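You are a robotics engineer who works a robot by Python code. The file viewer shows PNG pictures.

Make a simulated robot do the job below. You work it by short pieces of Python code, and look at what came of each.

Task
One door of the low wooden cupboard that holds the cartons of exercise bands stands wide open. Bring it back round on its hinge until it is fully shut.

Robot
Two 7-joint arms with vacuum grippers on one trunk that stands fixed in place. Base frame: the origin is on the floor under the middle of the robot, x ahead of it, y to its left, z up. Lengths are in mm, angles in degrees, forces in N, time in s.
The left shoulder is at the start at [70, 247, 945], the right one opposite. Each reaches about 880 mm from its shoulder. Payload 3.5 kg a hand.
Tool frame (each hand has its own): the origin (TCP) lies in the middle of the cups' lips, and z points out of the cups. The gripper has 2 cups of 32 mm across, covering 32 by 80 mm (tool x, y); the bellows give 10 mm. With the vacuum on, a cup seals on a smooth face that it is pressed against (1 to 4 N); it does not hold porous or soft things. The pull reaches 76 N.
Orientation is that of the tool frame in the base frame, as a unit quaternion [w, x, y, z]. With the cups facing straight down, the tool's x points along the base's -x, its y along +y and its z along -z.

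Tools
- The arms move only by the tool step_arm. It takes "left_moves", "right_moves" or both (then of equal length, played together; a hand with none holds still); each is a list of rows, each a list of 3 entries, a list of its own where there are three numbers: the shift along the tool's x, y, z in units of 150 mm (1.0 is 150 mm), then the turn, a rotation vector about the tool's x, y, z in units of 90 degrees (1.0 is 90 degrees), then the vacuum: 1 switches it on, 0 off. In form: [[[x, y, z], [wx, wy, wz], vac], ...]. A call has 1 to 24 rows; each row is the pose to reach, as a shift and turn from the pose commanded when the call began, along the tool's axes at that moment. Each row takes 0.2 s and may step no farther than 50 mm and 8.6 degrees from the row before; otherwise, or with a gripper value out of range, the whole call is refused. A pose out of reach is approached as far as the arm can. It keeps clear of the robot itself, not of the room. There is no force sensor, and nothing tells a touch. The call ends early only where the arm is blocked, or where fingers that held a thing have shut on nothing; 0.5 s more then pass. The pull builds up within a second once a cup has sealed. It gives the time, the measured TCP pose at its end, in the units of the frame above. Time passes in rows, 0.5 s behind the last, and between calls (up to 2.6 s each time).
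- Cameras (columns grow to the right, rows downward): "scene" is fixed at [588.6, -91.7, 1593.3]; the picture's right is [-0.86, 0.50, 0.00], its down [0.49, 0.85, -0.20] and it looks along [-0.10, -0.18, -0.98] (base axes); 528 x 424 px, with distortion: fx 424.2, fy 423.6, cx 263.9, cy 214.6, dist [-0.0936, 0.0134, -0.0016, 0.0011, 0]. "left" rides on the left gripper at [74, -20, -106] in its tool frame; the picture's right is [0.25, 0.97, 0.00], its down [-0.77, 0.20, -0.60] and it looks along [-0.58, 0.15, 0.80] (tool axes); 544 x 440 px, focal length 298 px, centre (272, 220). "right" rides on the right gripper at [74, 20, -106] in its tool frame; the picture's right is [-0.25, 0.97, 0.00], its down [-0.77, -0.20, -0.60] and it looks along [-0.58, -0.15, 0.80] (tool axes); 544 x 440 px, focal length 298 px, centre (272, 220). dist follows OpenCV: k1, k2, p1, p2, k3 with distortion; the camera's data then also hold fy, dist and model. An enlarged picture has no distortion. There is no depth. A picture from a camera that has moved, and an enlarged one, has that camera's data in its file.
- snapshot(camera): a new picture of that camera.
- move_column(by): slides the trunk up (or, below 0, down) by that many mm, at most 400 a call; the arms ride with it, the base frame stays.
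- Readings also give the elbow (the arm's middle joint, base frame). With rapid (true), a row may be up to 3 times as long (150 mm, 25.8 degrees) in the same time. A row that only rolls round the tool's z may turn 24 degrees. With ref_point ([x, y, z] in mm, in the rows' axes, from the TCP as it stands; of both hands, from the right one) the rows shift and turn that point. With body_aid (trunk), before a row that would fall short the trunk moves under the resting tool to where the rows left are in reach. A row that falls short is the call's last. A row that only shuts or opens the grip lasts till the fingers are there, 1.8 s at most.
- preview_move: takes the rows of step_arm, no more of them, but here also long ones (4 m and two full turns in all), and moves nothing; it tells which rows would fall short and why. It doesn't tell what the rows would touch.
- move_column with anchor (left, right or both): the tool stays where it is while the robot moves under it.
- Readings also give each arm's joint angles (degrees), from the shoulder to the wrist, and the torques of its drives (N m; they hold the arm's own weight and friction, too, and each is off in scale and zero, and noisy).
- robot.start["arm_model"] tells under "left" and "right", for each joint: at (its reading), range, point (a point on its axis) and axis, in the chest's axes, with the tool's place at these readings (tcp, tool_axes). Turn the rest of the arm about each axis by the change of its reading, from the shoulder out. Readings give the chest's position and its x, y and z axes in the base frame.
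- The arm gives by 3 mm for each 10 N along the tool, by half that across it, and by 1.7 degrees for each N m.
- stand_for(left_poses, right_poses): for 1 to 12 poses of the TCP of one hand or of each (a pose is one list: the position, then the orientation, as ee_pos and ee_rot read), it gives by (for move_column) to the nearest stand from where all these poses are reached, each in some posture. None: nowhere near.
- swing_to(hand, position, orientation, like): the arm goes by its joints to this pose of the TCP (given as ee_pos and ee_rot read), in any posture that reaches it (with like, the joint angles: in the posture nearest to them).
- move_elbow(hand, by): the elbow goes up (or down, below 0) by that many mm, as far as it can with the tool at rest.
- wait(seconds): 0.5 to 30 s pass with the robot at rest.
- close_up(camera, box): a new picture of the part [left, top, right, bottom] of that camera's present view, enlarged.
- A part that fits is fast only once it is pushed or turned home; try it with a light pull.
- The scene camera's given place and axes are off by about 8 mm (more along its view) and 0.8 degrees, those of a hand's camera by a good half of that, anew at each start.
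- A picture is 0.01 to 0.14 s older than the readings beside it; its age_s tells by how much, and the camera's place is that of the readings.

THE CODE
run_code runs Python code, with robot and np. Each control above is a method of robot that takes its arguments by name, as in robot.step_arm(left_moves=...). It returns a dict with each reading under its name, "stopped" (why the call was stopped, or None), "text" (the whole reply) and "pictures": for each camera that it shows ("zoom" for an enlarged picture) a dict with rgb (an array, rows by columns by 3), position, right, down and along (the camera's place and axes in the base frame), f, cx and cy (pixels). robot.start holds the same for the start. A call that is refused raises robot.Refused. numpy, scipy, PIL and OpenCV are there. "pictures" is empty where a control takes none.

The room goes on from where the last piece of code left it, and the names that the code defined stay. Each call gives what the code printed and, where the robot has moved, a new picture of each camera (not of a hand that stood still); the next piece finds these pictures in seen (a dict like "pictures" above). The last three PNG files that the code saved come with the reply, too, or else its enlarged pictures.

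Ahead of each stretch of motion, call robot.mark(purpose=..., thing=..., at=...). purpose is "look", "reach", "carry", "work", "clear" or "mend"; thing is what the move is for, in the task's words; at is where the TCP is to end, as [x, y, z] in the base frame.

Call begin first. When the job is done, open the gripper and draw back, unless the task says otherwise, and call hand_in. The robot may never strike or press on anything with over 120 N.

Request:
begin()

```text
The code runs in /workdir/runs/start0.
time_s: 0.0
left_ee_pos: [456.7, -32.1, 853.1]
left_ee_rot: [0.001, 0.0, 1.0, 0.001]
left_joint angles: [141.1, -4.4, 55.2, 98.8, 42.7, -44.8, 16.5]
left_joint torques: [15.46, 5.47, 2.88, -5.42, -0.07, 0.28, 0.15]
left_elbow: [307.2, 192.2, 1209.0]
right_ee_pos: [331.2, -386.3, 827.9]
right_ee_rot: [0.0, 0.0, 1.0, 0.0]
right_joint angles: [169.4, 4.1, -28.8, 138.3, -1.7, -30.4, -28.2]
right_joint torques: [8.49, -3.89, 0.71, -4.03, -0.17, -0.02, -0.05]
right_elbow: [158.6, -286.3, 1291.2]
trunk travel left (down, up): [-441.0, 399.0]
chest position: [0.2, 0.6, 945.1]
chest axes: [[1.0, 0.0, -0.0001], [0.0, 1.0, 0.0001], [0.0001, -0.0001, 1.0]]
at 0 s; pictures: scene, right, left
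```

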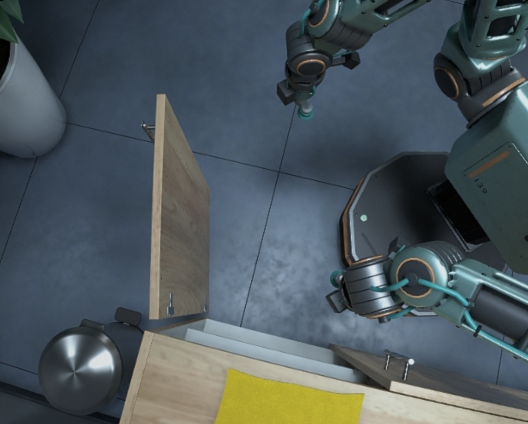

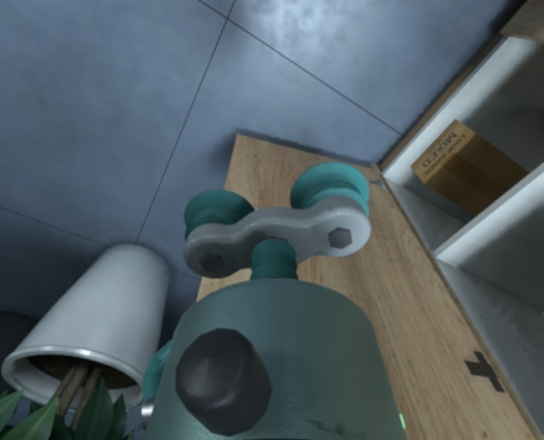

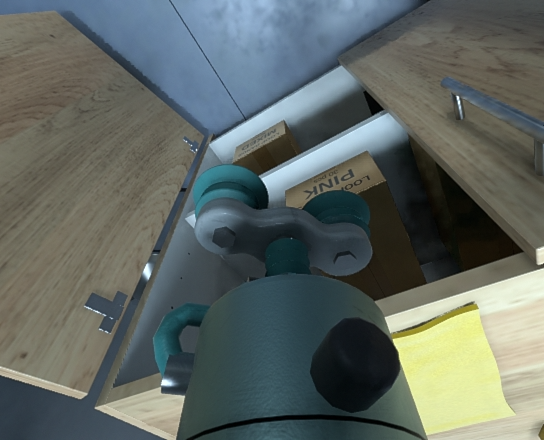

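```python
import numpy as np, cv2
from PIL import Image
S=robot.start
for k,v in S.items():
    if k not in('pictures',): print(k,v)
for c,p in S['pictures'].items():
    print(c,{k:v for k,v in p.items() if k!='rgb'})
    Image.fromarray(p['rgb']).resize((p['rgb'].shape[1]*2,p['rgb'].shape[0]*2),Image.LANCZOS).save(f'{c}0.png')
```

```text
stopped None
text time_s: 0.0
left_ee_pos: [456.7, -32.1, 853.1]
left_ee_rot: [0.001, 0.0, 1.0, 0.001]
left_joint angles: [141.1, -4.4, 55.2, 98.8, 42.7, -44.8, 16.5]
left_joint torques: [15.46, 5.47, 2.88, -5.42, -0.07, 0.28, 0.15]
left_elbow: [307.2, 192.2, 1209.0]
right_ee_pos: [331.2, -386.3, 827.9]
right_ee_rot: [0.0, 0.0, 1.0, 0.0]
right_joint angles: [169.4, 4.1, -28.8, 138.3, -1.7, -30.4, -28.2]
right_joint torques: [8.49, -3.89, 0.71, -4.03, -0.17, -0.02, -0.05]
right_elbow: [158.6, -286.3, 1291.2]
trunk travel left (down, up): [-441.0, 399.0]
chest position: [0.2, 0.6, 945.1]
chest axes: [[1.0, 0.0, -0.0001], [0.0, 1.0, 0.0001], [0.0001, -0.0001, 1.0]]
time_s 0.0
left_ee_pos [456.7, -32.1, 853.1]
left_ee_rot [0.001, 0.0, 1.0, 0.001]
left_joint angles [141.1, -4.4, 55.2, 98.8, 42.7, -44.8, 16.5]
left_joint torques [15.46, 5.47, 2.88, -5.42, -0.07, 0.28, 0.15]
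left_elbow [307.2, 192.2, 1209.0]
right_ee_pos [331.2, -386.3, 827.9]
right_ee_rot [0.0, 0.0, 1.0, 0.0]
right_joint angles [169.4, 4.1, -28.8, 138.3, -1.7, -30.4, -28.2]
right_joint torques [8.49, -3.89, 0.71, -4.03, -0.17, -0.02, -0.05]
right_elbow [158.6, -286.3, 1291.2]
trunk travel left (down, up) [-441.0, 399.0]
chest position [0.2, 0.6, 945.1]
chest axes [[1.0, 0.0, -0.0001], [0.0, 1.0, 0.0001], [0.0001, -0.0001, 1.0]]
arm_model {'left': {'at': [141.12, -4.41, 55.21, 98.83, 42.69, -44.78, 16.51], 'range': [[-66.0, 170.0], [-23.0, 147.0], [-147.0, 147.0], [2.0, 144.0], [-84.0, 84.0], [-115.0, 115.0], [-172.0, 172.0]], 'point': [[69.9, 174.3, 0.1], [69.9, 246.8, 0.0], [136.9, 238.6, 83.2], [306.0, 193.9, 264.7], [404.9, -16.5, 153.0], [457.4, -32.1, 97.9], [457.4, -32.1, 42.9]], 'axis': [[0.0, -1.0, 0.0001], [-0.7785, 0.0001, 0.6276], [-0.6257, 0.0769, -0.7762], [0.6669, 0.5688, -0.4813], [0.6804, -0.2017, 0.7045], [-0.2843, -0.9587, 0.0001], [-0.0001, 0.0001, 1.0]], 'slides': [False, False, False, False, False, False, False], 'tcp': [457.4, -32.1, -92.1], 'tool_axes': [[-1.0, 0.0, -0.0001], [0.0, 1.0, -0.0001], [0.0001, -0.0001, -1.0]]}, 'right': {'at': [169.43, 4.14, -28.81, 138.32, -1.75, -30.43, -28.16], 'range': [[-66.0, 170.0], [-23.0, 147.0], [-147.0, 147.0], [2.0, 144.0], [-84.0, 84.0], [-115.0, 115.0], [-172.0, 172.0]], 'point': [[69.9, -174.1, 0.1], [69.9, -246.6, 0.1], [89.5, -254.3, 105.2], [161.8, -287.3, 344.3], [296.0, -368.0, 139.4], [330.7, -386.6, 72.4], [330.7, -386.6, 17.4]], 'axis': [[0.0, -1.0, 0.0001], [0.9831, 0.0, -0.1833], [0.1828, -0.072, 0.9805], [0.4853, 0.8739, -0.0263], [-0.7601, 0.4069, -0.5066], [-0.4719, -0.8816, 0.0], [0.0001, 0.0, -1.0]], 'slides': [False, False, False, False, False, False, False], 'tcp': [330.7, -386.6, -117.6], 'tool_axes':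 [[-1.0, 0.0, -0.0001], [0.0, 1.0, 0.0], [0.0001, 0.0, -1.0]]}}
scene {'position': array([ 588.6,  -91.7, 1593.3]), 'right': array([-0.8633,  0.5047,  0.    ]), 'down': array([ 0.4941,  0.8453, -0.2035]), 'along': array([-0.1027, -0.1756, -0.9791]), 'f': 424.2, 'cx': 263.9, 'cy': 214.6, 'fy': 423.6, 'dist': array([-0.0936,  0.0134, -0.0016,  0.0011,  0.    ]), 'model': 'radial', 'age_s': 0.021}
right {'position': array([ 256.3, -367.6,  932.5]), 'right': array([0.2517, 0.9678, 0.001 ]), 'down': array([ 0.7716, -0.2012,  0.6034]), 'along': array([ 0.5842, -0.151 , -0.7975]), 'f': 297.9, 'cx': 272.0, 'cy': 220.0, 'age_s': 0.035}
left {'position': array([381.6, -51.9, 957.7]), 'right': array([-2.512e-01,  9.679e-01, -4.000e-04]), 'down': array([0.771 , 0.2004, 0.6045]), 'along': array([ 0.5852,  0.1515, -0.7965]), 'f': 297.9, 'cx': 272.0, 'cy': 220.0, 'age_s': 0.036}
at 0 s; pictures: scene0.png, right0.png, left0.png
```

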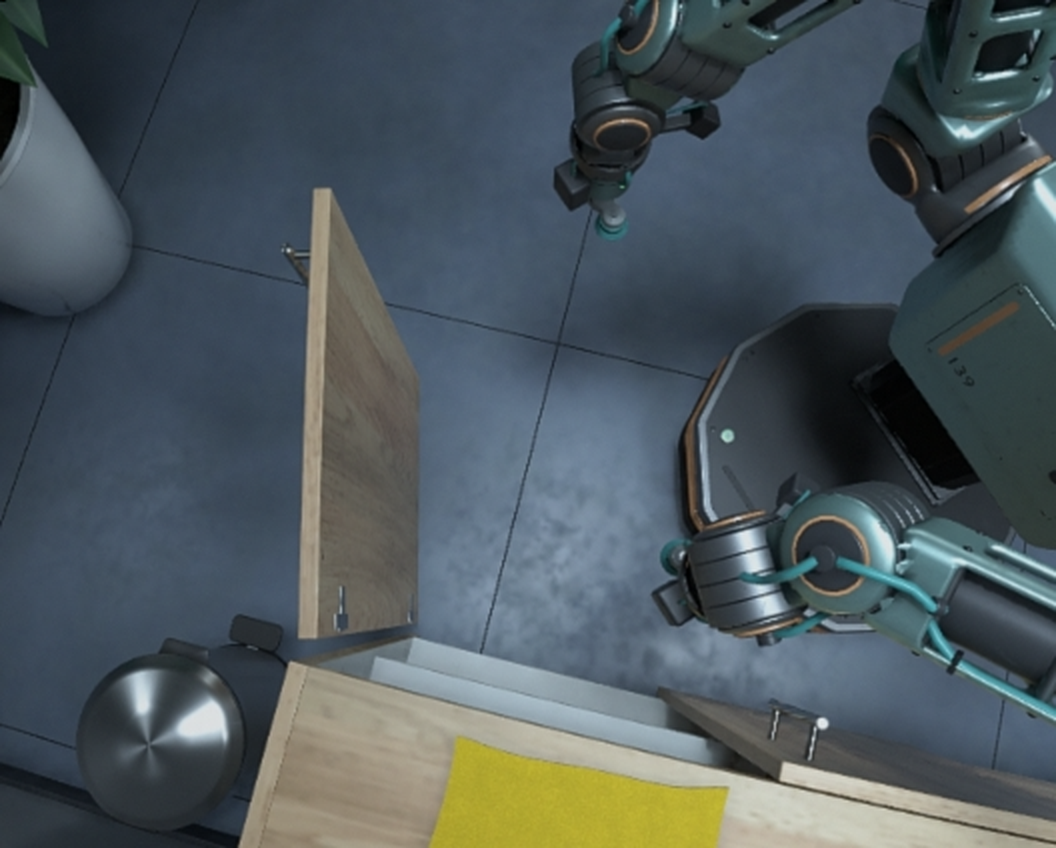

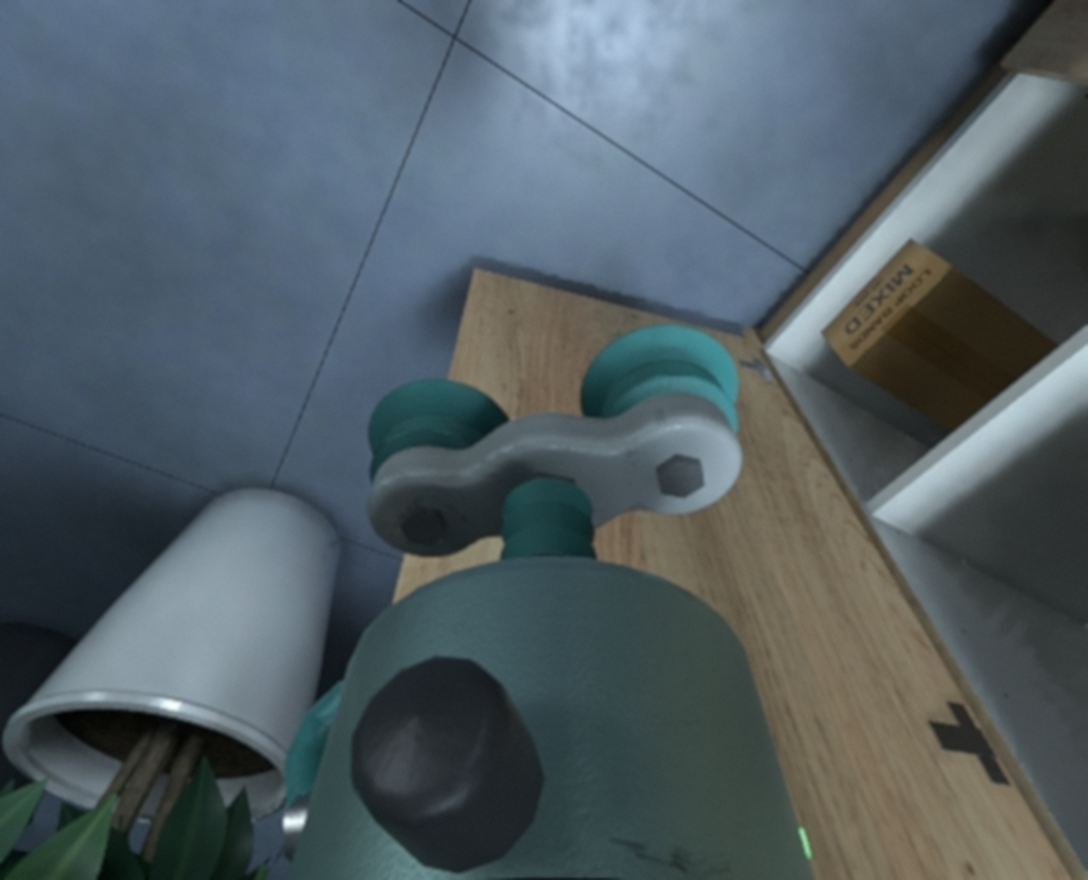

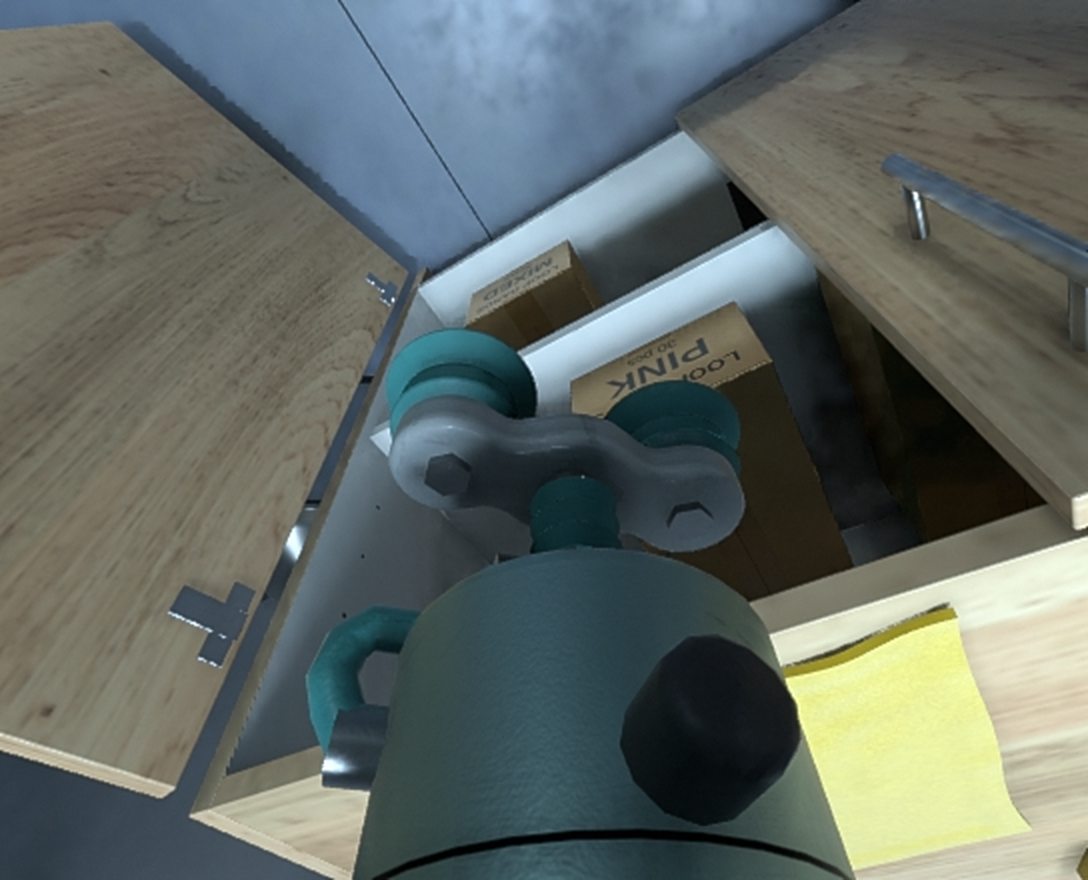

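```python
def ray(p,u,v):
    if 'dist' in p and p.get('dist') is not None:
        K=np.array([[p['f'],0,p['cx']],[0,p.get('fy',p['f']),p['cy']],[0,0,1]])
        xy=cv2.undistortPoints(np.array([[[u,v]]],float),K,np.array(p['dist'],float))[0,0]
    else:
        xy=np.array([(u-p['cx'])/p['f'],(v-p['cy'])/p.get('fy',p['f'])])
    d=np.array(p['along'])+xy[0]*np.array(p['right'])+xy[1]*np.array(p['down'])
    return np.array(p['position'],float),d/np.linalg.norm(d)
def proj(p,X):
    d=np.array(X,float)-p['position']
    z=d@p['along'];x=d@p['right']/z;y=d@p['down']/z
    if p.get('dist') is not None:
        k1,k2,p1,p2,k3=p['dist'];r2=x*x+y*y;g=1+k1*r2+k2*r2*r2+k3*r2**3
        x,y=x*g+2*p1*x*y+p2*(r2+2*x*x),y*g+p1*(r2+2*y*y)+2*p2*x*y
    return np.array([p['cx']+p['f']*x,p['cy']+p.get('fy',p['f'])*y])
def tri(*rs):
    A=np.zeros((3,3));b=np.zeros(3)
    for o,d in rs:
        M=np.eye(3)-np.outer(d,d);A+=M;b+=M@o
    X=np.linalg.solve(A,b)
    return X.round(1),[round(float(np.linalg.norm(np.cross(X-o,d))),1) for o,d in rs]
def atz(r,z):
    o,d=r;return (o+d*(z-o[2])/d[2]).round(1)
P0=S['pictures']
Z={}
for n,b in dict(a=[120,280,220,360],b=[120,80,220,160],c=[320,325,440,421]).items():
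    r=robot.close_up(camera='scene',box=b);Z[n]=r['pictures']['zoom']
    print({k:v for k,v in Z[n].items() if k!='rgb'},Z[n]['rgb'].shape)
    Image.fromarray(Z[n]['rgb']).save(f'z{n}.png')
```

```text
{'position': array([ 588.6,  -91.7, 1593.3]), 'right': array([-0.8633,  0.5047,  0.    ]), 'down': array([ 0.4941,  0.8453, -0.2035]), 'along': array([-0.1027, -0.1756, -0.9791]), 'f': 2157.0, 'cx': 751.1, 'cy': -334.5, 'age_s': 0.021} (425, 528, 3)
{'position': array([ 588.6,  -91.7, 1593.3]), 'right': array([-0.8633,  0.5047,  0.    ]), 'down': array([ 0.4941,  0.8453, -0.2035]), 'along': array([-0.1027, -0.1756, -0.9791]), 'f': 2175.8, 'cx': 753.6, 'cy': 705.4, 'age_s': 0.021} (425, 528, 3)
{'position': array([ 588.6,  -91.7, 1593.3]), 'right': array([-0.8633,  0.5047,  0.    ]), 'down': array([ 0.4941,  0.8453, -0.2035]), 'along': array([-0.1027, -0.1756, -0.9791]), 'f': 1733.8, 'cx': -225.9, 'cy': -456.1, 'age_s': 0.021} (425, 528, 3)
at 0 s; pictures: za.png, zb.png, zc.png
```

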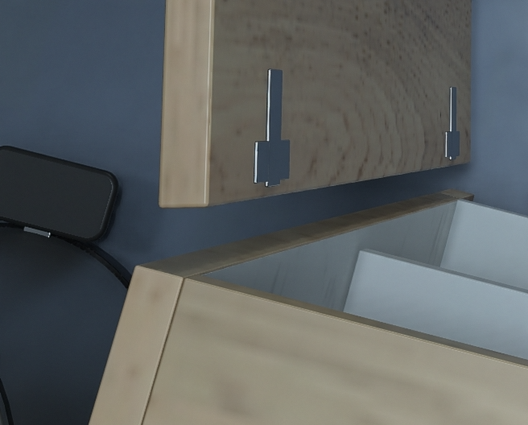

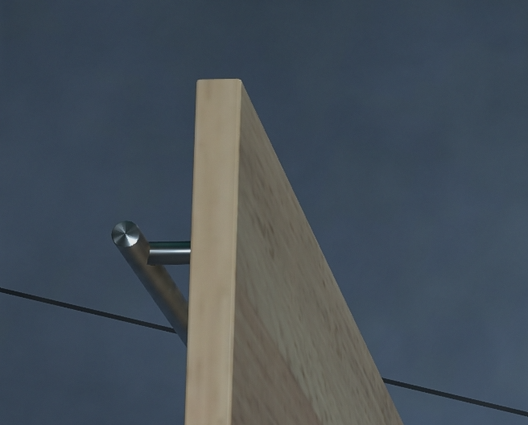

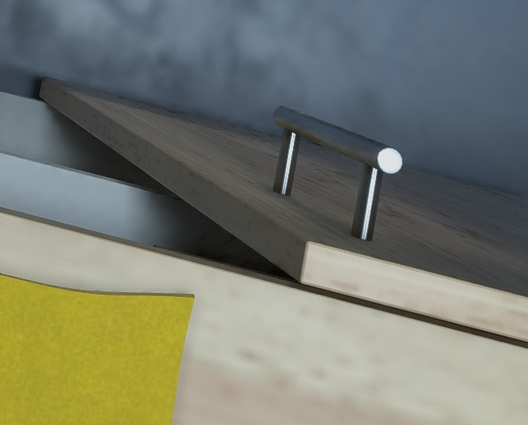

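```python
L=lambda u,v:ray(P0['left'],u/2-.25,v/2-.25)
R=lambda u,v:ray(P0['right'],u/2-.25,v/2-.25)
C=lambda u,v:ray(P0['scene'],u/2-.25,v/2-.25)
print('cab top corner',tri(ray(Z['a'],135,266),L(191,816)))
print('door top hinge inner',tri(ray(Z['a'],208,206),L(174,789)))
print('door top hinge outer',tri(ray(Z['a'],160,206),L(165,798)))
print('door bottom hinge inner',tri(ray(Z['a'],470,163),L(409,270),R(742,335)))
print('door bottom free inner',tri(C(420,380),L(112,22),R(475,268)))
print('other door bottom outer',tri(ray(Z['c'],44,78),L(677,117),R(1002,63)))
print('other door top outer',tri(ray(Z['c'],306,241),L(1075,500)))
print('other door top inner',tri(ray(Z['c'],302,283),L(1078,531)))
print('handle bottom',tri(ray(Z['c'],280,114),L(888,165)))
print('handle post low base',tri(ray(Z['c'],282,192),L(920,238)))
print('shelf corner',tri(ray(Z['a'],360,250),L(372,437),R(868,505)))
print('cloth corner',tri(ray(Z['c'],194,294),L(951,605)))
print('hinge plate top',tri(ray(Z['a'],275,70),L(178,600),R(940,735)))
for z in (690,700,710,720,730):
    print(z,[atz(r,z) for r in (ray(Z['a'],135,266),ray(Z['a'],208,206),ray(Z['a'],160,206),ray(Z['b'],241,80),ray(Z['b'],197,80),ray(Z['c'],306,241),ray(Z['c'],302,283),ray(Z['c'],527,343))])
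```

```text
cab top corner (array([ 800.2, -154.4,  815.2]), [0.8, 0.8])
door top hinge inner (array([ 769.1, -160.3,  813.8]), [0.1, 0.1])
door top hinge outer (array([ 784. , -167.9,  813.2]), [1.1, 1.1])
door bottom hinge inner (array([ 774.9, -166.1,   51. ]), [4.6, 3.7, 1.3])
door bottom free inner (array([ 550.3, -550.9,   70.2]), [5.4, 5.9, 0.9])
other door bottom outer (array([465.3, 146.2,  89.2]), [2.1, 2.1, 2.7])
other door top outer (array([464.6, 141.7, 819.1]), [0.9, 0.9])
other door top inner (array([475.8, 154.4, 818.8]), [0.3, 0.3])
handle bottom (array([408.8, 141.5, 618.9]), [1.0, 1.0])
handle post low base (array([434. , 169. , 638.5]), [0.1, 0.1])
shelf corner (array([ 796.4, -133.5,  445.5]), [0.6, 3.0, 3.6])
cloth corner (array([517.2, 134.7, 821.7]), [0.7, 0.7])
hinge plate top (array([ 743. , -200.7,  717.3]), [1.9, 1.6, 1.8])
690 [array([ 834. , -165.3,  690. ]), array([ 797.7, -171.4,  690. ]), array([ 814.6, -181.2,  690. ]), array([ 548. , -619.1,  690. ]), array([ 565.2, -629.1,  690. ]), array([444.8, 180. , 690. ]), array([457.3, 195.1, 690. ]), array([378.2, 273. , 690. ])]
700 [array([ 831.3, -164.5,  700. ]), array([ 795.4, -170.5,  700. ]), array([ 812.1, -180.2,  700. ]), array([ 548.5, -613.2,  700. ]), array([ 565.4, -623.1,  700. ]), array([446.4, 177. , 700. ]), array([458.8, 191.9, 700. ]), array([380.6, 269. , 700. ])]
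710 [array([ 828.6, -163.7,  710. ]), array([ 793.1, -169.6,  710. ]), array([ 809.6, -179.2,  710. ]), array([ 548.9, -607.4,  710. ]), array([ 565.7, -617.2,  710. ]), array([448., 174., 710.]), array([460.2, 188.8, 710. ]), array([382.9, 264.9, 710. ])]
720 [array([ 825.9, -162.9,  720. ]), array([ 790.8, -168.7,  720. ]), array([ 807.1, -178.3,  720. ]), array([ 549.4, -601.6,  720. ]), array([ 565.9, -611.2,  720. ]), array([449.6, 171. , 720. ]), array([461.7, 185.6, 720. ]), array([385.2, 260.9, 720. ])]
730 [array([ 823.2, -162.1,  730. ]), array([ 788.5, -167.8,  730. ]), array([ 804.6, -177.3,  730. ]), array([ 549.8, -595.7,  730. ]), array([ 566.2, -605.3,  730. ]), array([451.2, 168. , 730. ]), array([463.1, 182.4, 730. ]), array([387.6, 256.8, 730. ])]
at 0 s; pictures: none, as the robot has not moved
```

```python
z=815
names=dict(cab=ray(Z['a'],135,266),cabin=ray(Z['a'],184,278),cabfront=ray(Z['a'],527,366),hi=ray(Z['a'],208,206),ho=ray(Z['a'],160,206),fi=ray(Z['b'],241,80),fo=ray(Z['b'],197,80),oo=ray(Z['c'],306,241),oi=ray(Z['c'],302,283),oi2=ray(Z['c'],527,343),oo2=ray(Z['c'],527,302),cabf2=ray(Z['c'],0,213),cabf3=ray(Z['c'],527,350))
Q={k:atz(r,z) for k,r in names.items()}
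for k,v in Q.items():print(k,v)
ang=lambda v:np.degrees(np.arctan2(v[1],v[0]))
print('door',np.linalg.norm(Q['fi']-Q['hi']),ang(Q['fi']-Q['hi']),ang(Q['fo']-Q['ho']))
print('front',ang(Q['cabf3']-Q['cab']),ang(Q['oi2']-Q['oi']),np.linalg.norm(Q['oi']-Q['cab']))
for z in (740,750,760,770,780,790):
    print(z,atz(ray(Z['c'],390,160),z),atz(ray(Z['b'],125,234),z))
for n,(u,v,z) in dict(potbase=(132,240,0),potbase2=(70,316,0),potrim=(30,100,500),leaf=(47,45,700),bin=(160,738,300)).items(): print(n,atz(C(u,v),z))
print('pot base',tri(C(132,245),R(280,490)))
print(atz(R(270,490),0),atz(R(338,540),0),atz(R(210,500),0))
for n,(c,b) in dict(d=('scene',[0,0,180,170]),e=('right',[0,260,220,440]),f=('scene',[240,0,400,130])).items():
    r=robot.close_up(camera=c,box=b);Z[n]=r['pictures']['zoom']
    Image.fromarray(Z[n]['rgb']).save(f'z{n}.png')
```

```text
cab [ 800.1 -155.1  815. ]
cabin [ 787.2 -142.9  815. ]
cabfront [698.4 -57.1 815. ]
hi [ 768.8 -160.4  815. ]
ho [ 783.3 -168.8  815. ]
fi [ 553.7 -546.1  815. ]
fo [ 568.4 -554.7  815. ]
oo [464.7 142.4 815. ]
oi [475.5 155.4 815. ]
oi2 [407.3 222.5 815. ]
oo2 [398.  209.4 815. ]
cabf2 [570.6  67.5 815. ]
cabf3 [408.9 224.8 815. ]
door 441.624840786838 -119.1478539438122 -119.11256005295841
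front 135.83957459232755 135.465809082765 449.1941785019036
740 [398.9 155.1 740. ] [ 624.8 -552.2  740. ]
750 [401.1 152.2 750. ] [ 624.4 -546.8  750. ]
760 [403.3 149.3 760. ] [ 623.9 -541.4  760. ]
770 [405.5 146.4 770. ] [ 623.5 -536.   770. ]
780 [407.8 143.5 780. ] [ 623.1 -530.6  780. ]
790 [410.  140.6 790. ] [ 622.7 -525.2  790. ]
potbase [  927.2 -1136.8     0. ]
potbase2 [ 1108.6 -1052.4     0. ]
potrim [  867.6 -1106.2   500. ]
leaf [ 768.6 -983.4  700. ]
bin [1165.9 -194.4  300. ]
pot base (array([  935.3, -1129.1,   -13. ]), [5.1, 5.1])
[  920.1 -1132.7     0. ] [ 1093.5 -1063.3    -0. ] [  913.5 -1270.6    -0. ]
at 0 s; pictures: zd.png, ze.png, zf.png
```

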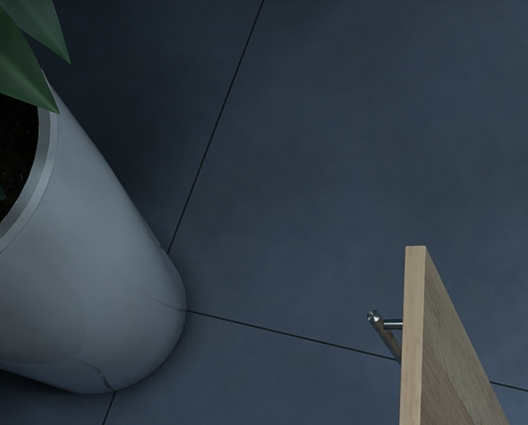

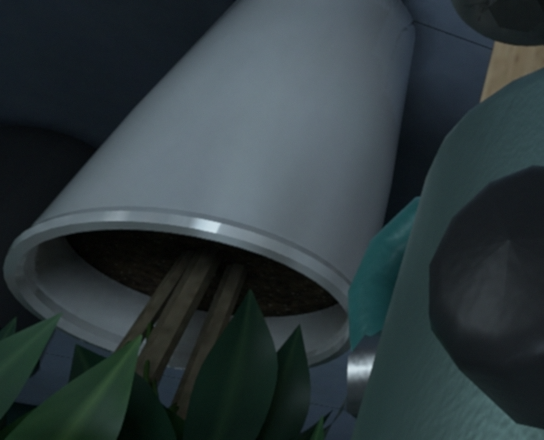

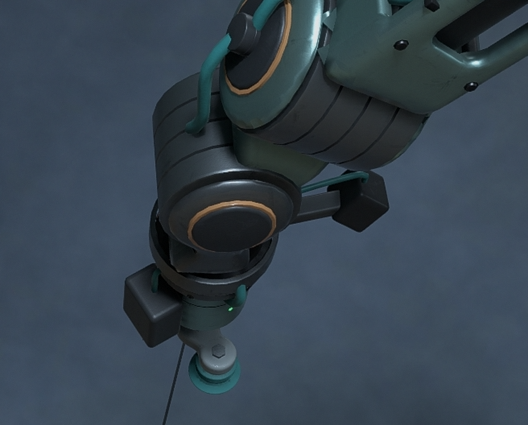

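```python
from scipy.spatial.transform import Rotation as Rot, Slerp
H=np.array([783.3,-168.8,0]);K=np.array([0,0,1.])
PH0,PH1=240.9,135.7
for z in (50,150,250):
    print('base edge',z,[ (atz(C(u,v),z), round(np.linalg.norm(atz(C(u,v),z)[:2]-H[:2]))) for u,v in ((680,445),(688,520),(720,360))])
print('thing on top',atz(L(1085,860),820))
def q2R(q): return Rot.from_quat([q[1],q[2],q[3],q[0]])
def R2q(r):
    x=r.as_quat();return [x[3],x[0],x[1],x[2]]
def doorpose(ph,th,gap,r=320,zc=778):
    a=np.radians(ph);t=np.radians(th)
    e=np.array([np.cos(a),np.sin(a),0]);n=np.array([-np.sin(a),np.cos(a),0])
    zt=-n*np.sin(t)-K*np.cos(t);xt=-n*np.cos(t)+K*np.sin(t)
    return H+r*e+gap*n+zc*K-16*xt,Rot.from_matrix(np.c_[xt,np.cross(zt,xt),zt])
def rows(cur,poses,vac=0):
    p0,R0=cur
    return [[(R0.inv().apply(p-p0)/150).tolist(),(np.degrees((R0.inv()*Rr).as_rotvec())/90).tolist(),vac] for p,Rr in poses]
def steps(cur,poses):
    a=[cur]+list(poses)
    return [(round(float(np.linalg.norm(a[i+1][0]-a[i][0]))),round(float(np.degrees((a[i][1].inv()*a[i+1][1]).magnitude())),1)) for i in range(len(poses))]
cmd={h:(np.array(S[h+'_ee_pos']),q2R(S[h+'_ee_rot'])) for h in('left','right')}
sm=lambda s:(lambda s:s*s*(3-2*s))(np.clip(s,0,1))
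def pitch(ph): return 8+82*sm((PH0-ph)/(PH0-150))
way=[doorpose(PH0,8,22,zc=865),doorpose(PH0,8,22)]+[doorpose(ph,pitch(ph),0) for ph in np.linspace(PH0,PH1,15)]+[doorpose(PH1,90,-10),doorpose(PH1,90,80)]
for p,r in way:print(p.round(),np.round(R2q(r),3))
lp=(np.array([350,220,900.]),cmd['left'][1])
r=robot.preview_move(right_moves=rows(cmd['right'],way),left_moves=rows(cmd['left'],[lp]*len(way)))
print(r['text'])
```

```text
base edge 50 [(array([ 198.4, -201.3,   50. ]), 586), (array([260.3, -75.8,  50. ]), 531), (array([  44.3, -301.6,   50. ]), 751)]
base edge 150 [(array([ 223.7, -194.2,  150. ]), 560), (array([281.5, -76.8, 150. ]), 510), (array([  79.5, -288. ,  150. ]), 714)]
base edge 250 [(array([ 249. , -187.1,  250. ]), 535), (array([302.8, -77.8, 250. ]), 489), (array([ 114.8, -274.4,  250. ]), 677)]
thing on top [715.5 382.3 820. ]
[ 661. -467.  863.] [-0.068  0.251  0.966  0.018]
[ 661. -467.  776.] [-0.068  0.251  0.966  0.018]
[ 642. -456.  776.] [-0.068  0.251  0.966  0.018]
[ 605. -435.  775.] [-0.079  0.313  0.946  0.026]
[ 572. -409.  774.] [-0.113  0.373  0.92   0.046]
[ 542. -379.  772.] [-0.161  0.429  0.886  0.078]
[ 516. -345.  770.] [-0.218  0.478  0.842  0.123]
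[ 494. -307.  768.] [-0.275  0.519  0.789  0.181]
[ 478. -266.  766.] [-0.328  0.55   0.727  0.248]
[ 468. -223.  764.] [-0.37  0.57  0.66  0.32]
[ 463. -179.  763.] [-0.399  0.582  0.59   0.393]
[ 465. -135.  762.] [-0.412  0.586  0.521  0.463]
[473. -92. 762.] [-0.409  0.589  0.458  0.525]
[486. -51. 762.] [-0.39   0.595  0.403  0.576]
[504. -12. 762.] [-0.357  0.61   0.357  0.61 ]
[527.  23. 762.] [-0.317  0.632  0.317  0.632]
[554.  55. 762.] [-0.275  0.652  0.275  0.652]
[561.  62. 762.] [-0.275  0.652  0.275  0.652]
[498.  -3. 762.] [-0.275  0.652  0.275  0.652]
every row is in reach
at 0 s; pictures: scene
```

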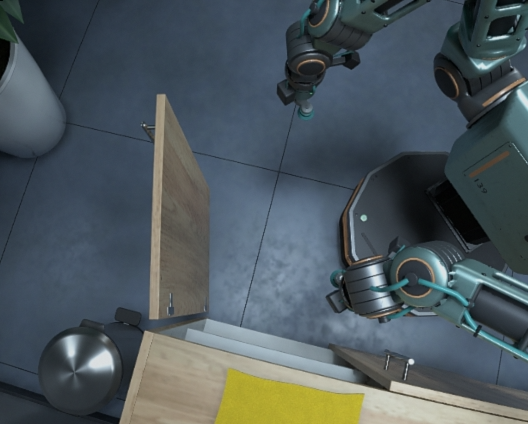

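```python
pe,Re=doorpose(PH0,8,25)
p0,R0=cmd['right']
ctrl=np.array([p0,p0+[130,-30,45],[pe[0]-20,pe[1]+5,905],[pe[0]+4,pe[1]-1,895],pe])
from math import comb
bez=lambda c,t:sum(comb(len(c)-1,i)*(1-t)**(len(c)-1-i)*t**i*c[i] for i in range(len(c)))
N=15
ts=[0.5*s+0.5*sm(s) for s in np.arange(1,N+1)/N]
sl=Slerp([0,1],Rot.concatenate([R0,Re]))
rp=[(bez(ctrl,t),sl(sm(t/0.8))) for t in ts]
a=np.radians(PH0);n0=np.array([-np.sin(a),np.cos(a),0])
clear=[(round((p-H)@n0),round(p[2])) for p,_ in rp]
print(clear);print(steps(cmd['right'],rp))
l0=cmd['left'][0]
lps=[(l0+(lp[0]-l0)*sm(s),lp[1]) for s in np.arange(1,N+1)/N]
assert all(z>845 for d,z in clear if -60<d<30)
pv=robot.preview_move(right_moves=rows(cmd['right'],rp),left_moves=rows(cmd['left'],lps));print(pv['text'])
assert 'every row is in reach' in pv['text']
robot.mark(purpose='reach',thing='open door of the low wooden cupboard',at=pe.tolist())
r=robot.step_arm(right_moves=rows(cmd['right'],rp),left_moves=rows(cmd['left'],lps))
print(r['text']);cmd['right']=rp[-1];cmd['left']=lps[-1];print(pe,R2q(Re))
```

```text
[(-268, 835), (-241, 844), (-207, 853), (-168, 863), (-128, 871), (-89, 878), (-53, 881), (-22, 881), (2, 876), (20, 866), (31, 852), (38, 834), (41, 814), (41, 794), (41, 776)]
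[(23, 0.2), (30, 0.9), (36, 1.8), (41, 2.8), (42, 3.7), (41, 4.4), (38, 4.6), (32, 4.4), (26, 3.7), (21, 2.5), (19, 1.1), (19, 0.1), (20, 0.0), (20, 0.0), (18, 0.0)]
every row is in reach
time_s: 3.5
left_ee_pos: [350.2, 220.6, 898.1]
left_ee_rot: [0.001, 0.0, 1.0, 0.001]
left_joint angles: [156.5, 39.4, 56.5, 135.5, 64.0, -43.3, 1.1]
left_joint torques: [10.53, -6.62, 3.23, -4.74, -0.07, 0.22, 0.16]
left_elbow: [202.5, 455.6, 1205.5]
right_ee_pos: [662.2, -466.4, 775.0]
right_ee_rot: [-0.068, 0.249, 0.966, 0.017]
right_joint angles: [115.6, 19.3, -8.6, 46.5, -2.9, -75.6, 10.5]
right_joint torques: [22.61, -2.79, 1.17, -6.86, -0.26, -0.22, -0.06]
right_elbow: [386.1, -371.5, 1061.4]
left joints allow a turn about the tool's z of: [170.0, -170.0]
right joints allow a turn about the tool's z of: [210.0, -230.0]
trunk travel left (down, up): [-441.0, 399.0]
chest position: [0.1, 0.7, 944.8]
chest axes: [[1.0, 0.0, 0.0], [0.0, 1.0, -0.0001], [0.0, 0.0001, 1.0]]
[ 663.36128355 -468.27113425  775.77323038] [np.float64(-0.06751929810901496), np.float64(0.25061280587828405), np.float64(0.9655709481444638), np.float64(0.017524554547286252)]
at 4 s; pictures: scene, right, left
```

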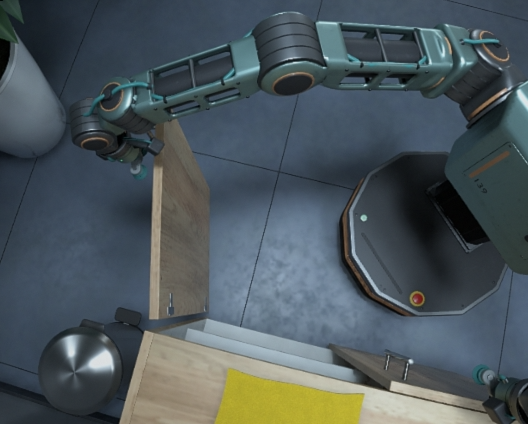

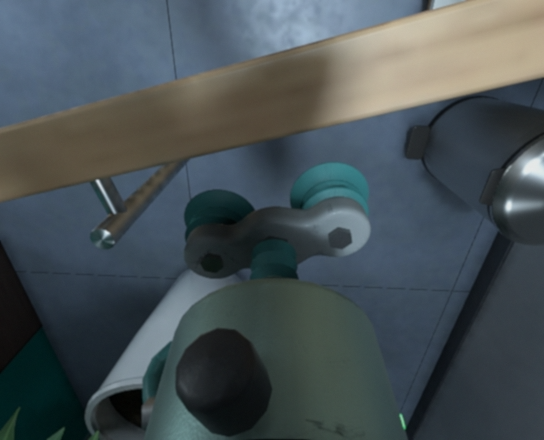

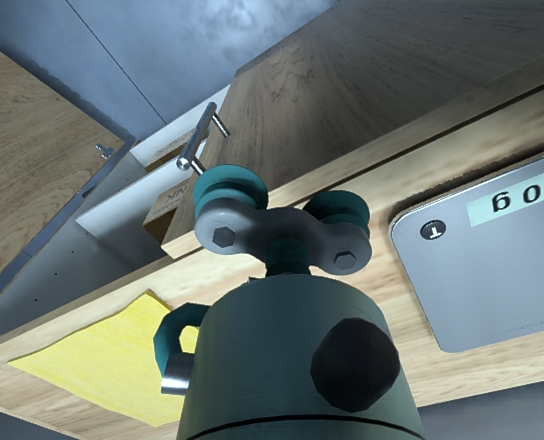

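```python
P1=dict(seen)
e0=np.array([np.cos(a),np.sin(a),0])
for z in (810,815,820):
    print(z,[round((atz(ray(P1['right'],u,v),z)-H)@n0,1) for u,v in ((0,201),(543,78),(0,128),(470,0))])
X,res=tri(ray(P1['right'],102,238),ray(Z['b'],125,234));print('handle top',X,res,(X-H)@n0,(X-H)@e0)
print('other top outer',tri(ray(P1['left'],162,246),ray(Z['c'],306,241),L(1075,500)))
print('other handle top',tri(ray(P1['left'],183,164),ray(Z['c'],390,160)))
r=robot.close_up(camera='left',box=[60,90,280,280]);Z['g']=r['pictures']['zoom']
```

```text
810 [np.float64(-1.6), np.float64(0.9), np.float64(-20.5), np.float64(-18.7)]
815 [np.float64(-2.7), np.float64(-0.3), np.float64(-20.3), np.float64(-18.8)]
820 [np.float64(-3.8), np.float64(-1.6), np.float64(-20.2), np.float64(-18.8)]
handle top [ 620.7 -529.4  781.2] [2.4, 2.4] 33.297174715143946 394.16039648344827
other top outer (array([465.9, 148.2, 813.2]), [4.4, 5.3, 1.8])
other handle top (array([407. , 151.3, 766.8]), [4.5, 4.5])
at 4 s; pictures: 013_zoom.png
```

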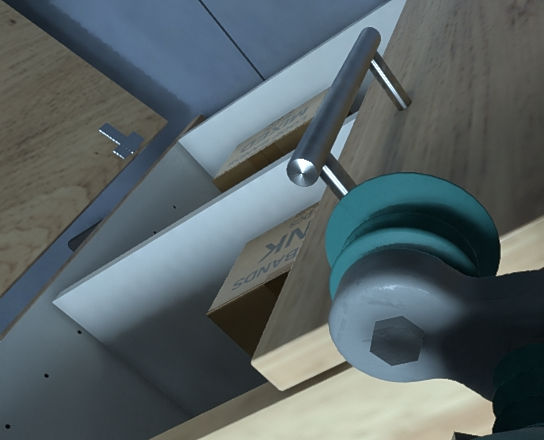

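```python
def pitch(ph):
    s=np.clip((PH0-ph)/(PH0-146),0,1);return 8+82*(0.6*s+0.4*sm(s))
v=np.array([.35,.5,.6,.8]+[1]*15+[.9,.75,.6,.4,.2]);s=np.cumsum(v)/v.sum()
phs=PH0+4.5+(PH1+3.5-PH0-4.5)*s
rp=[doorpose(min(ph,PH0),pitch(ph),max(0,np.radians(ph-PH0)*320)) for ph in phs]
print(phs.round(1),steps(cmd['right'],rp))
pv=robot.preview_move(right_moves=rows(cmd['right'],rp));print(pv['text'])
assert 'every row is in reach' in pv['text']
robot.mark(purpose='work',thing='open door of the low wooden cupboard',at=rp[-1][0].tolist())
r=robot.step_arm(right_moves=rows(cmd['right'],rp))
print(r['text'],r['stopped']);cmd['right']=rp[-1];print(rp[-1][0],np.round(R2q(rp[-1][1]),3))
```

```text
[243.6 240.9 237.7 233.5 228.2 222.9 217.7 212.4 207.1 201.8 196.5 191.2
 186.  180.7 175.4 170.1 164.8 159.5 154.3 149.5 145.5 142.4 140.3 139.2] [(10, 0.0), (15, 0.0), (18, 3.6), (24, 5.0), (30, 6.5), (30, 6.8), (30, 7.0), (30, 7.2), (30, 7.4), (30, 7.5), (31, 7.6), (31, 7.6), (31, 7.6), (31, 7.5), (31, 7.4), (31, 7.2), (31, 7.0), (31, 6.8), (31, 6.5), (27, 5.6), (23, 4.4), (18, 3.2), (12, 2.1), (6, 1.1)]
every row is in reach
time_s: 8.7
left_ee_pos: [350.4, 220.5, 898.1]
left_ee_rot: [0.001, 0.0, 1.0, 0.001]
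left_joint angles: [156.5, 39.3, 56.5, 135.4, 63.9, -43.3, 1.2]
left_joint torques: [9.86, -5.66, 3.36, -4.23, -0.07, 0.28, 0.13]
left_elbow: [202.1, 453.1, 1206.1]
right_ee_pos: [539.3, 39.4, 762.7]
right_ee_rot: [-0.295, 0.644, 0.294, 0.642]
right_joint angles: [83.6, 28.3, 54.7, 115.2, -46.3, 30.8, 66.1]
right_joint torques: [18.12, 0.6, 9.27, 2.78, -1.73, -0.24, -0.07]
right_elbow: [394.3, -395.8, 886.9]
right joints allow a turn about the tool's z of: [110.0, -250.0]
trunk travel left (down, up): [-441.0, 399.0]
chest position: [0.2, 0.9, 944.8]
chest axes: [[1.0, 0.0, -0.0002], [0.0, 1.0, -0.0002], [0.0002, 0.0002, 1.0]] None
[541.06158219  40.29459328 762.        ] [-0.294  0.643  0.294  0.643]
at 9 s; pictures: scene, right
```

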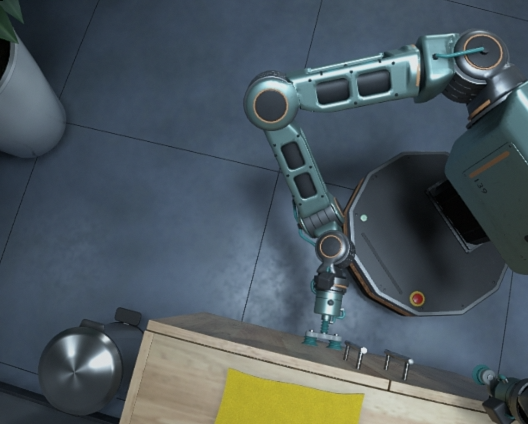

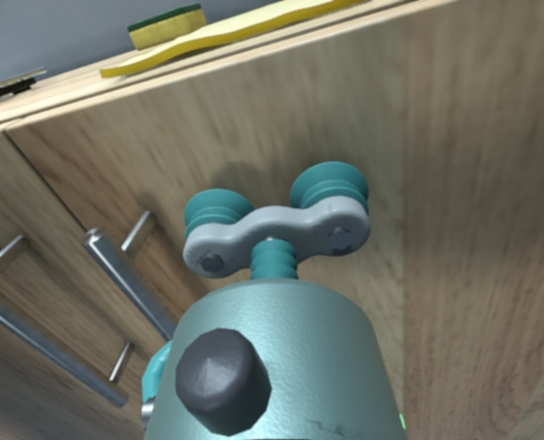

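```python
for n,(c,b) in dict(h=('scene',[320,325,440,421]),i=('left',[100,190,220,290]),j=('scene',[130,290,350,424])).items():
    r=robot.close_up(camera=c,box=b);Z[n]=r['pictures']['zoom']
    Image.fromarray(Z[n]['rgb']).resize((Z[n]['rgb'].shape[1]*2,Z[n]['rgb'].shape[0]*2),Image.LANCZOS).save(f'z{n}.png')
```

```text
at 9 s; pictures: zh.png, zi.png, zj.png
```

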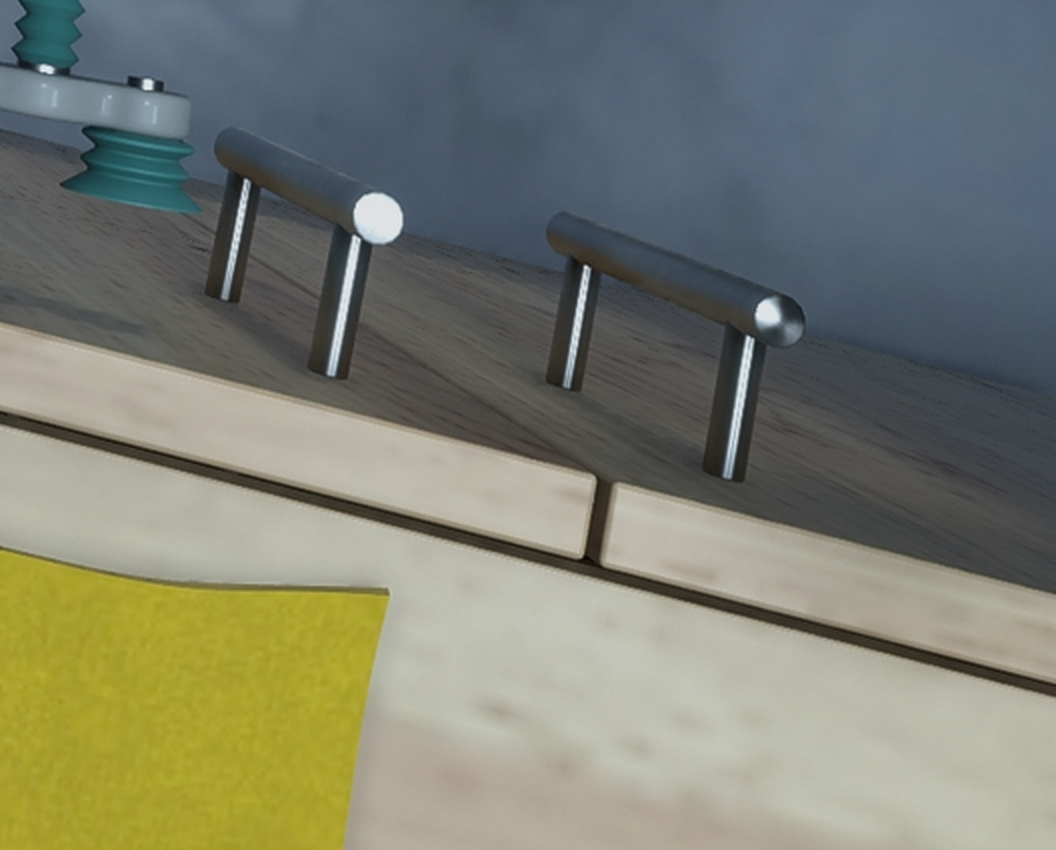

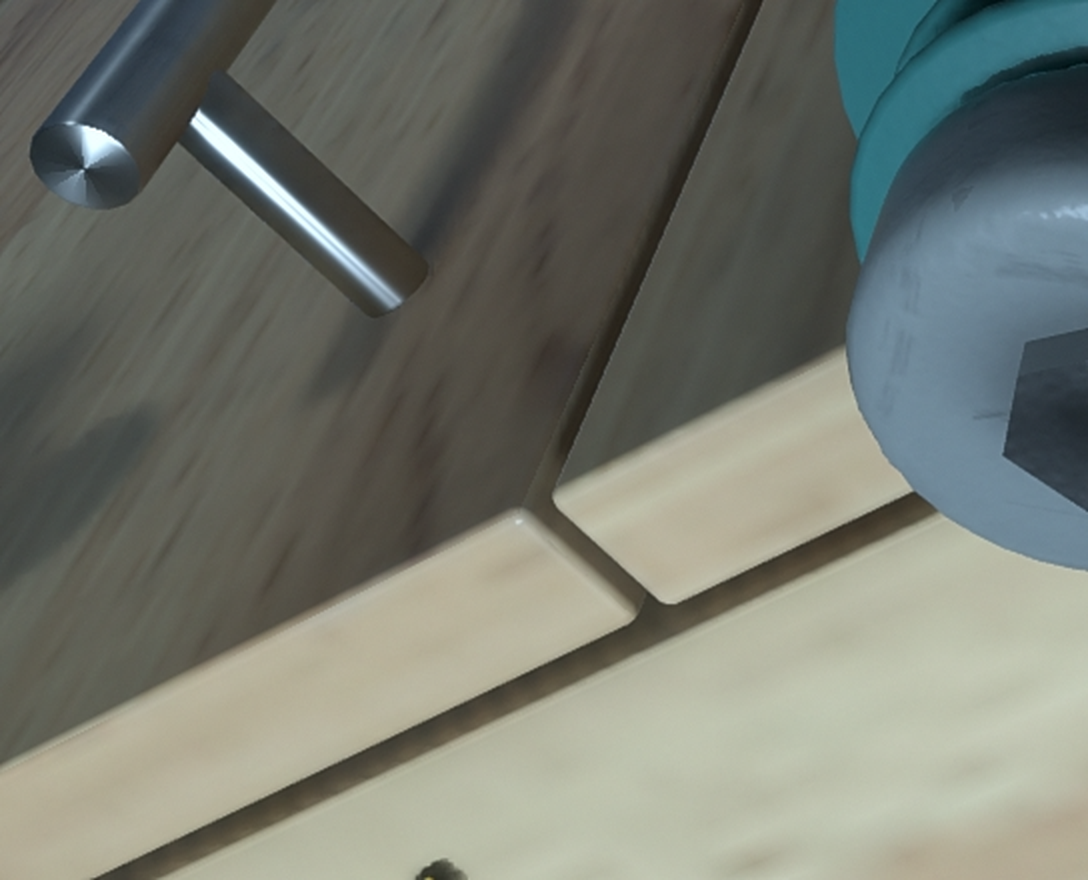

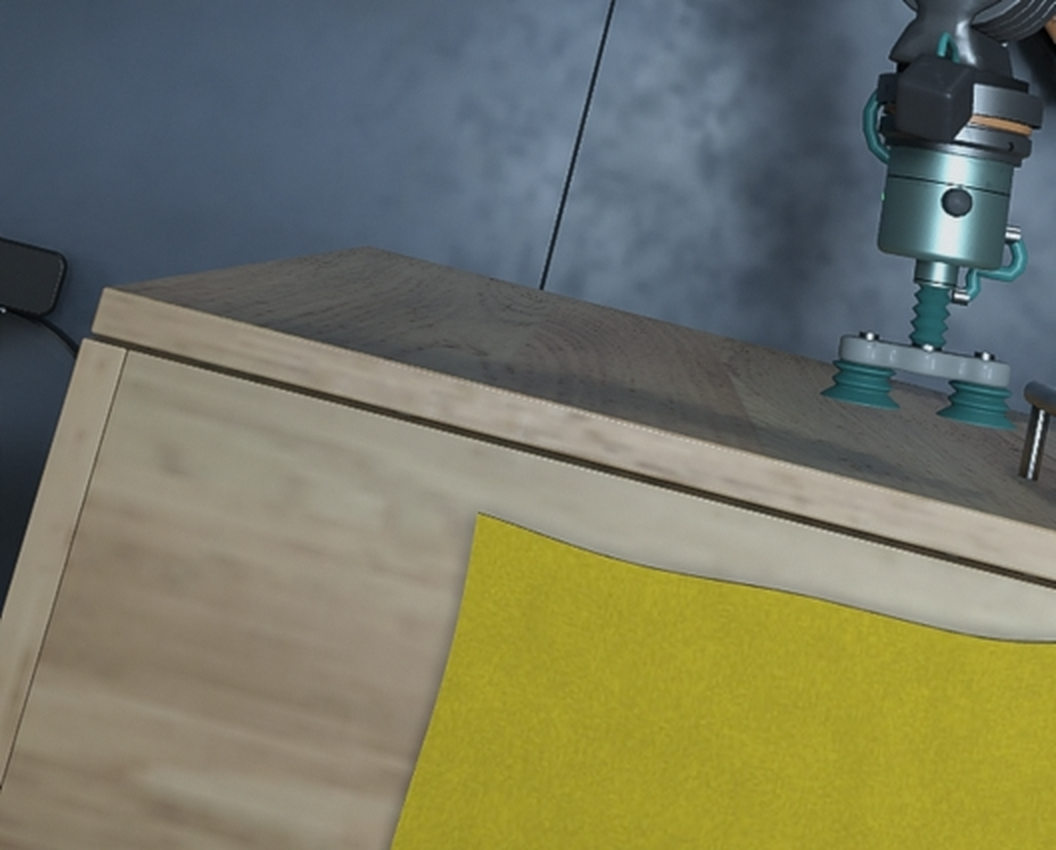

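```python
p0,R0=cmd['right']
d=R0.apply([0,0,-100])+np.array([0,0,15])
rp=[(p0+d*sm(s),R0) for s in np.arange(1,6)/5]
pv=robot.preview_move(right_moves=rows(cmd['right'],rp));print(pv['text'])
assert 'every row is in reach' in pv['text']
robot.mark(purpose='clear',thing='shut door of the low wooden cupboard',at=rp[-1][0].tolist())
r=robot.step_arm(right_moves=rows(cmd['right'],rp));print(r['text'],r['stopped']);cmd['right']=rp[-1]
r=robot.close_up(camera='scene',box=[320,325,440,421])
```

```text
every row is in reach
time_s: 10.2
left_ee_pos: [350.4, 220.3, 898.1]
left_ee_rot: [0.001, 0.0, 1.0, 0.001]
left_joint angles: [156.5, 39.3, 56.5, 135.4, 63.9, -43.4, 1.2]
left_joint torques: [9.98, -6.87, 3.73, -4.43, -0.07, 0.26, 0.11]
left_elbow: [202.1, 453.1, 1206.1]
right_ee_pos: [476.8, -36.6, 777.4]
right_ee_rot: [-0.296, 0.642, 0.296, 0.642]
right_joint angles: [83.9, 42.3, 48.9, 132.2, -52.4, 26.9, 53.4]
right_joint torques: [14.41, 1.3, 7.85, 3.96, -1.63, -0.53, -0.01]
right_elbow: [345.9, -469.5, 891.7]
right joints allow a turn about the tool's z of: [120.0, -220.0]
trunk travel left (down, up): [-441.0, 399.0]
chest position: [0.2, 0.7, 944.8]
chest axes: [[1.0, 0.0001, -0.0001], [-0.0001, 1.0, 0.0], [0.0001, 0.0, 1.0]] None
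at 10 s; pictures: scene, right, 022_zoom.png
```

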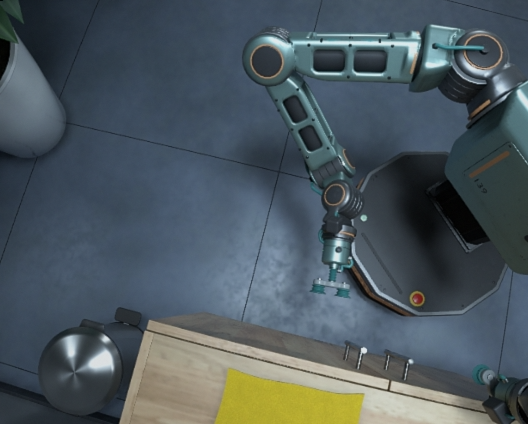

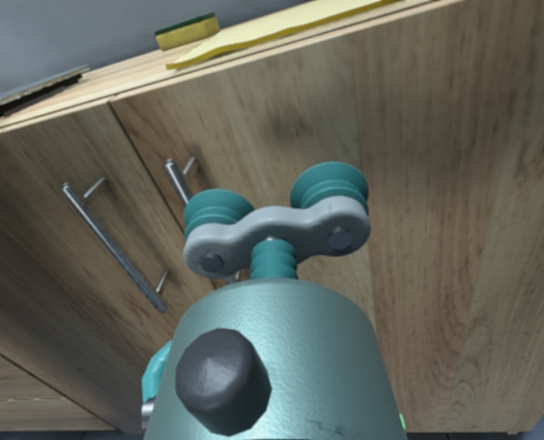

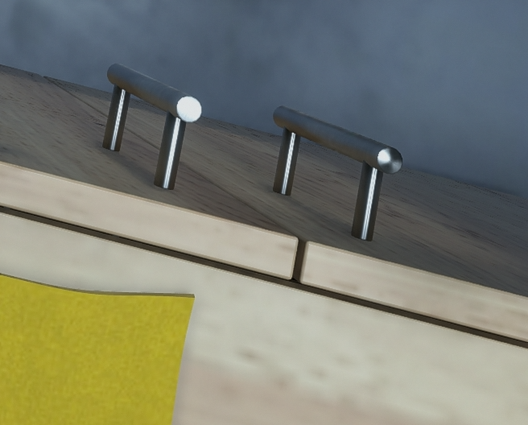

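Request:
hand_in()

```text
Handed in.
```

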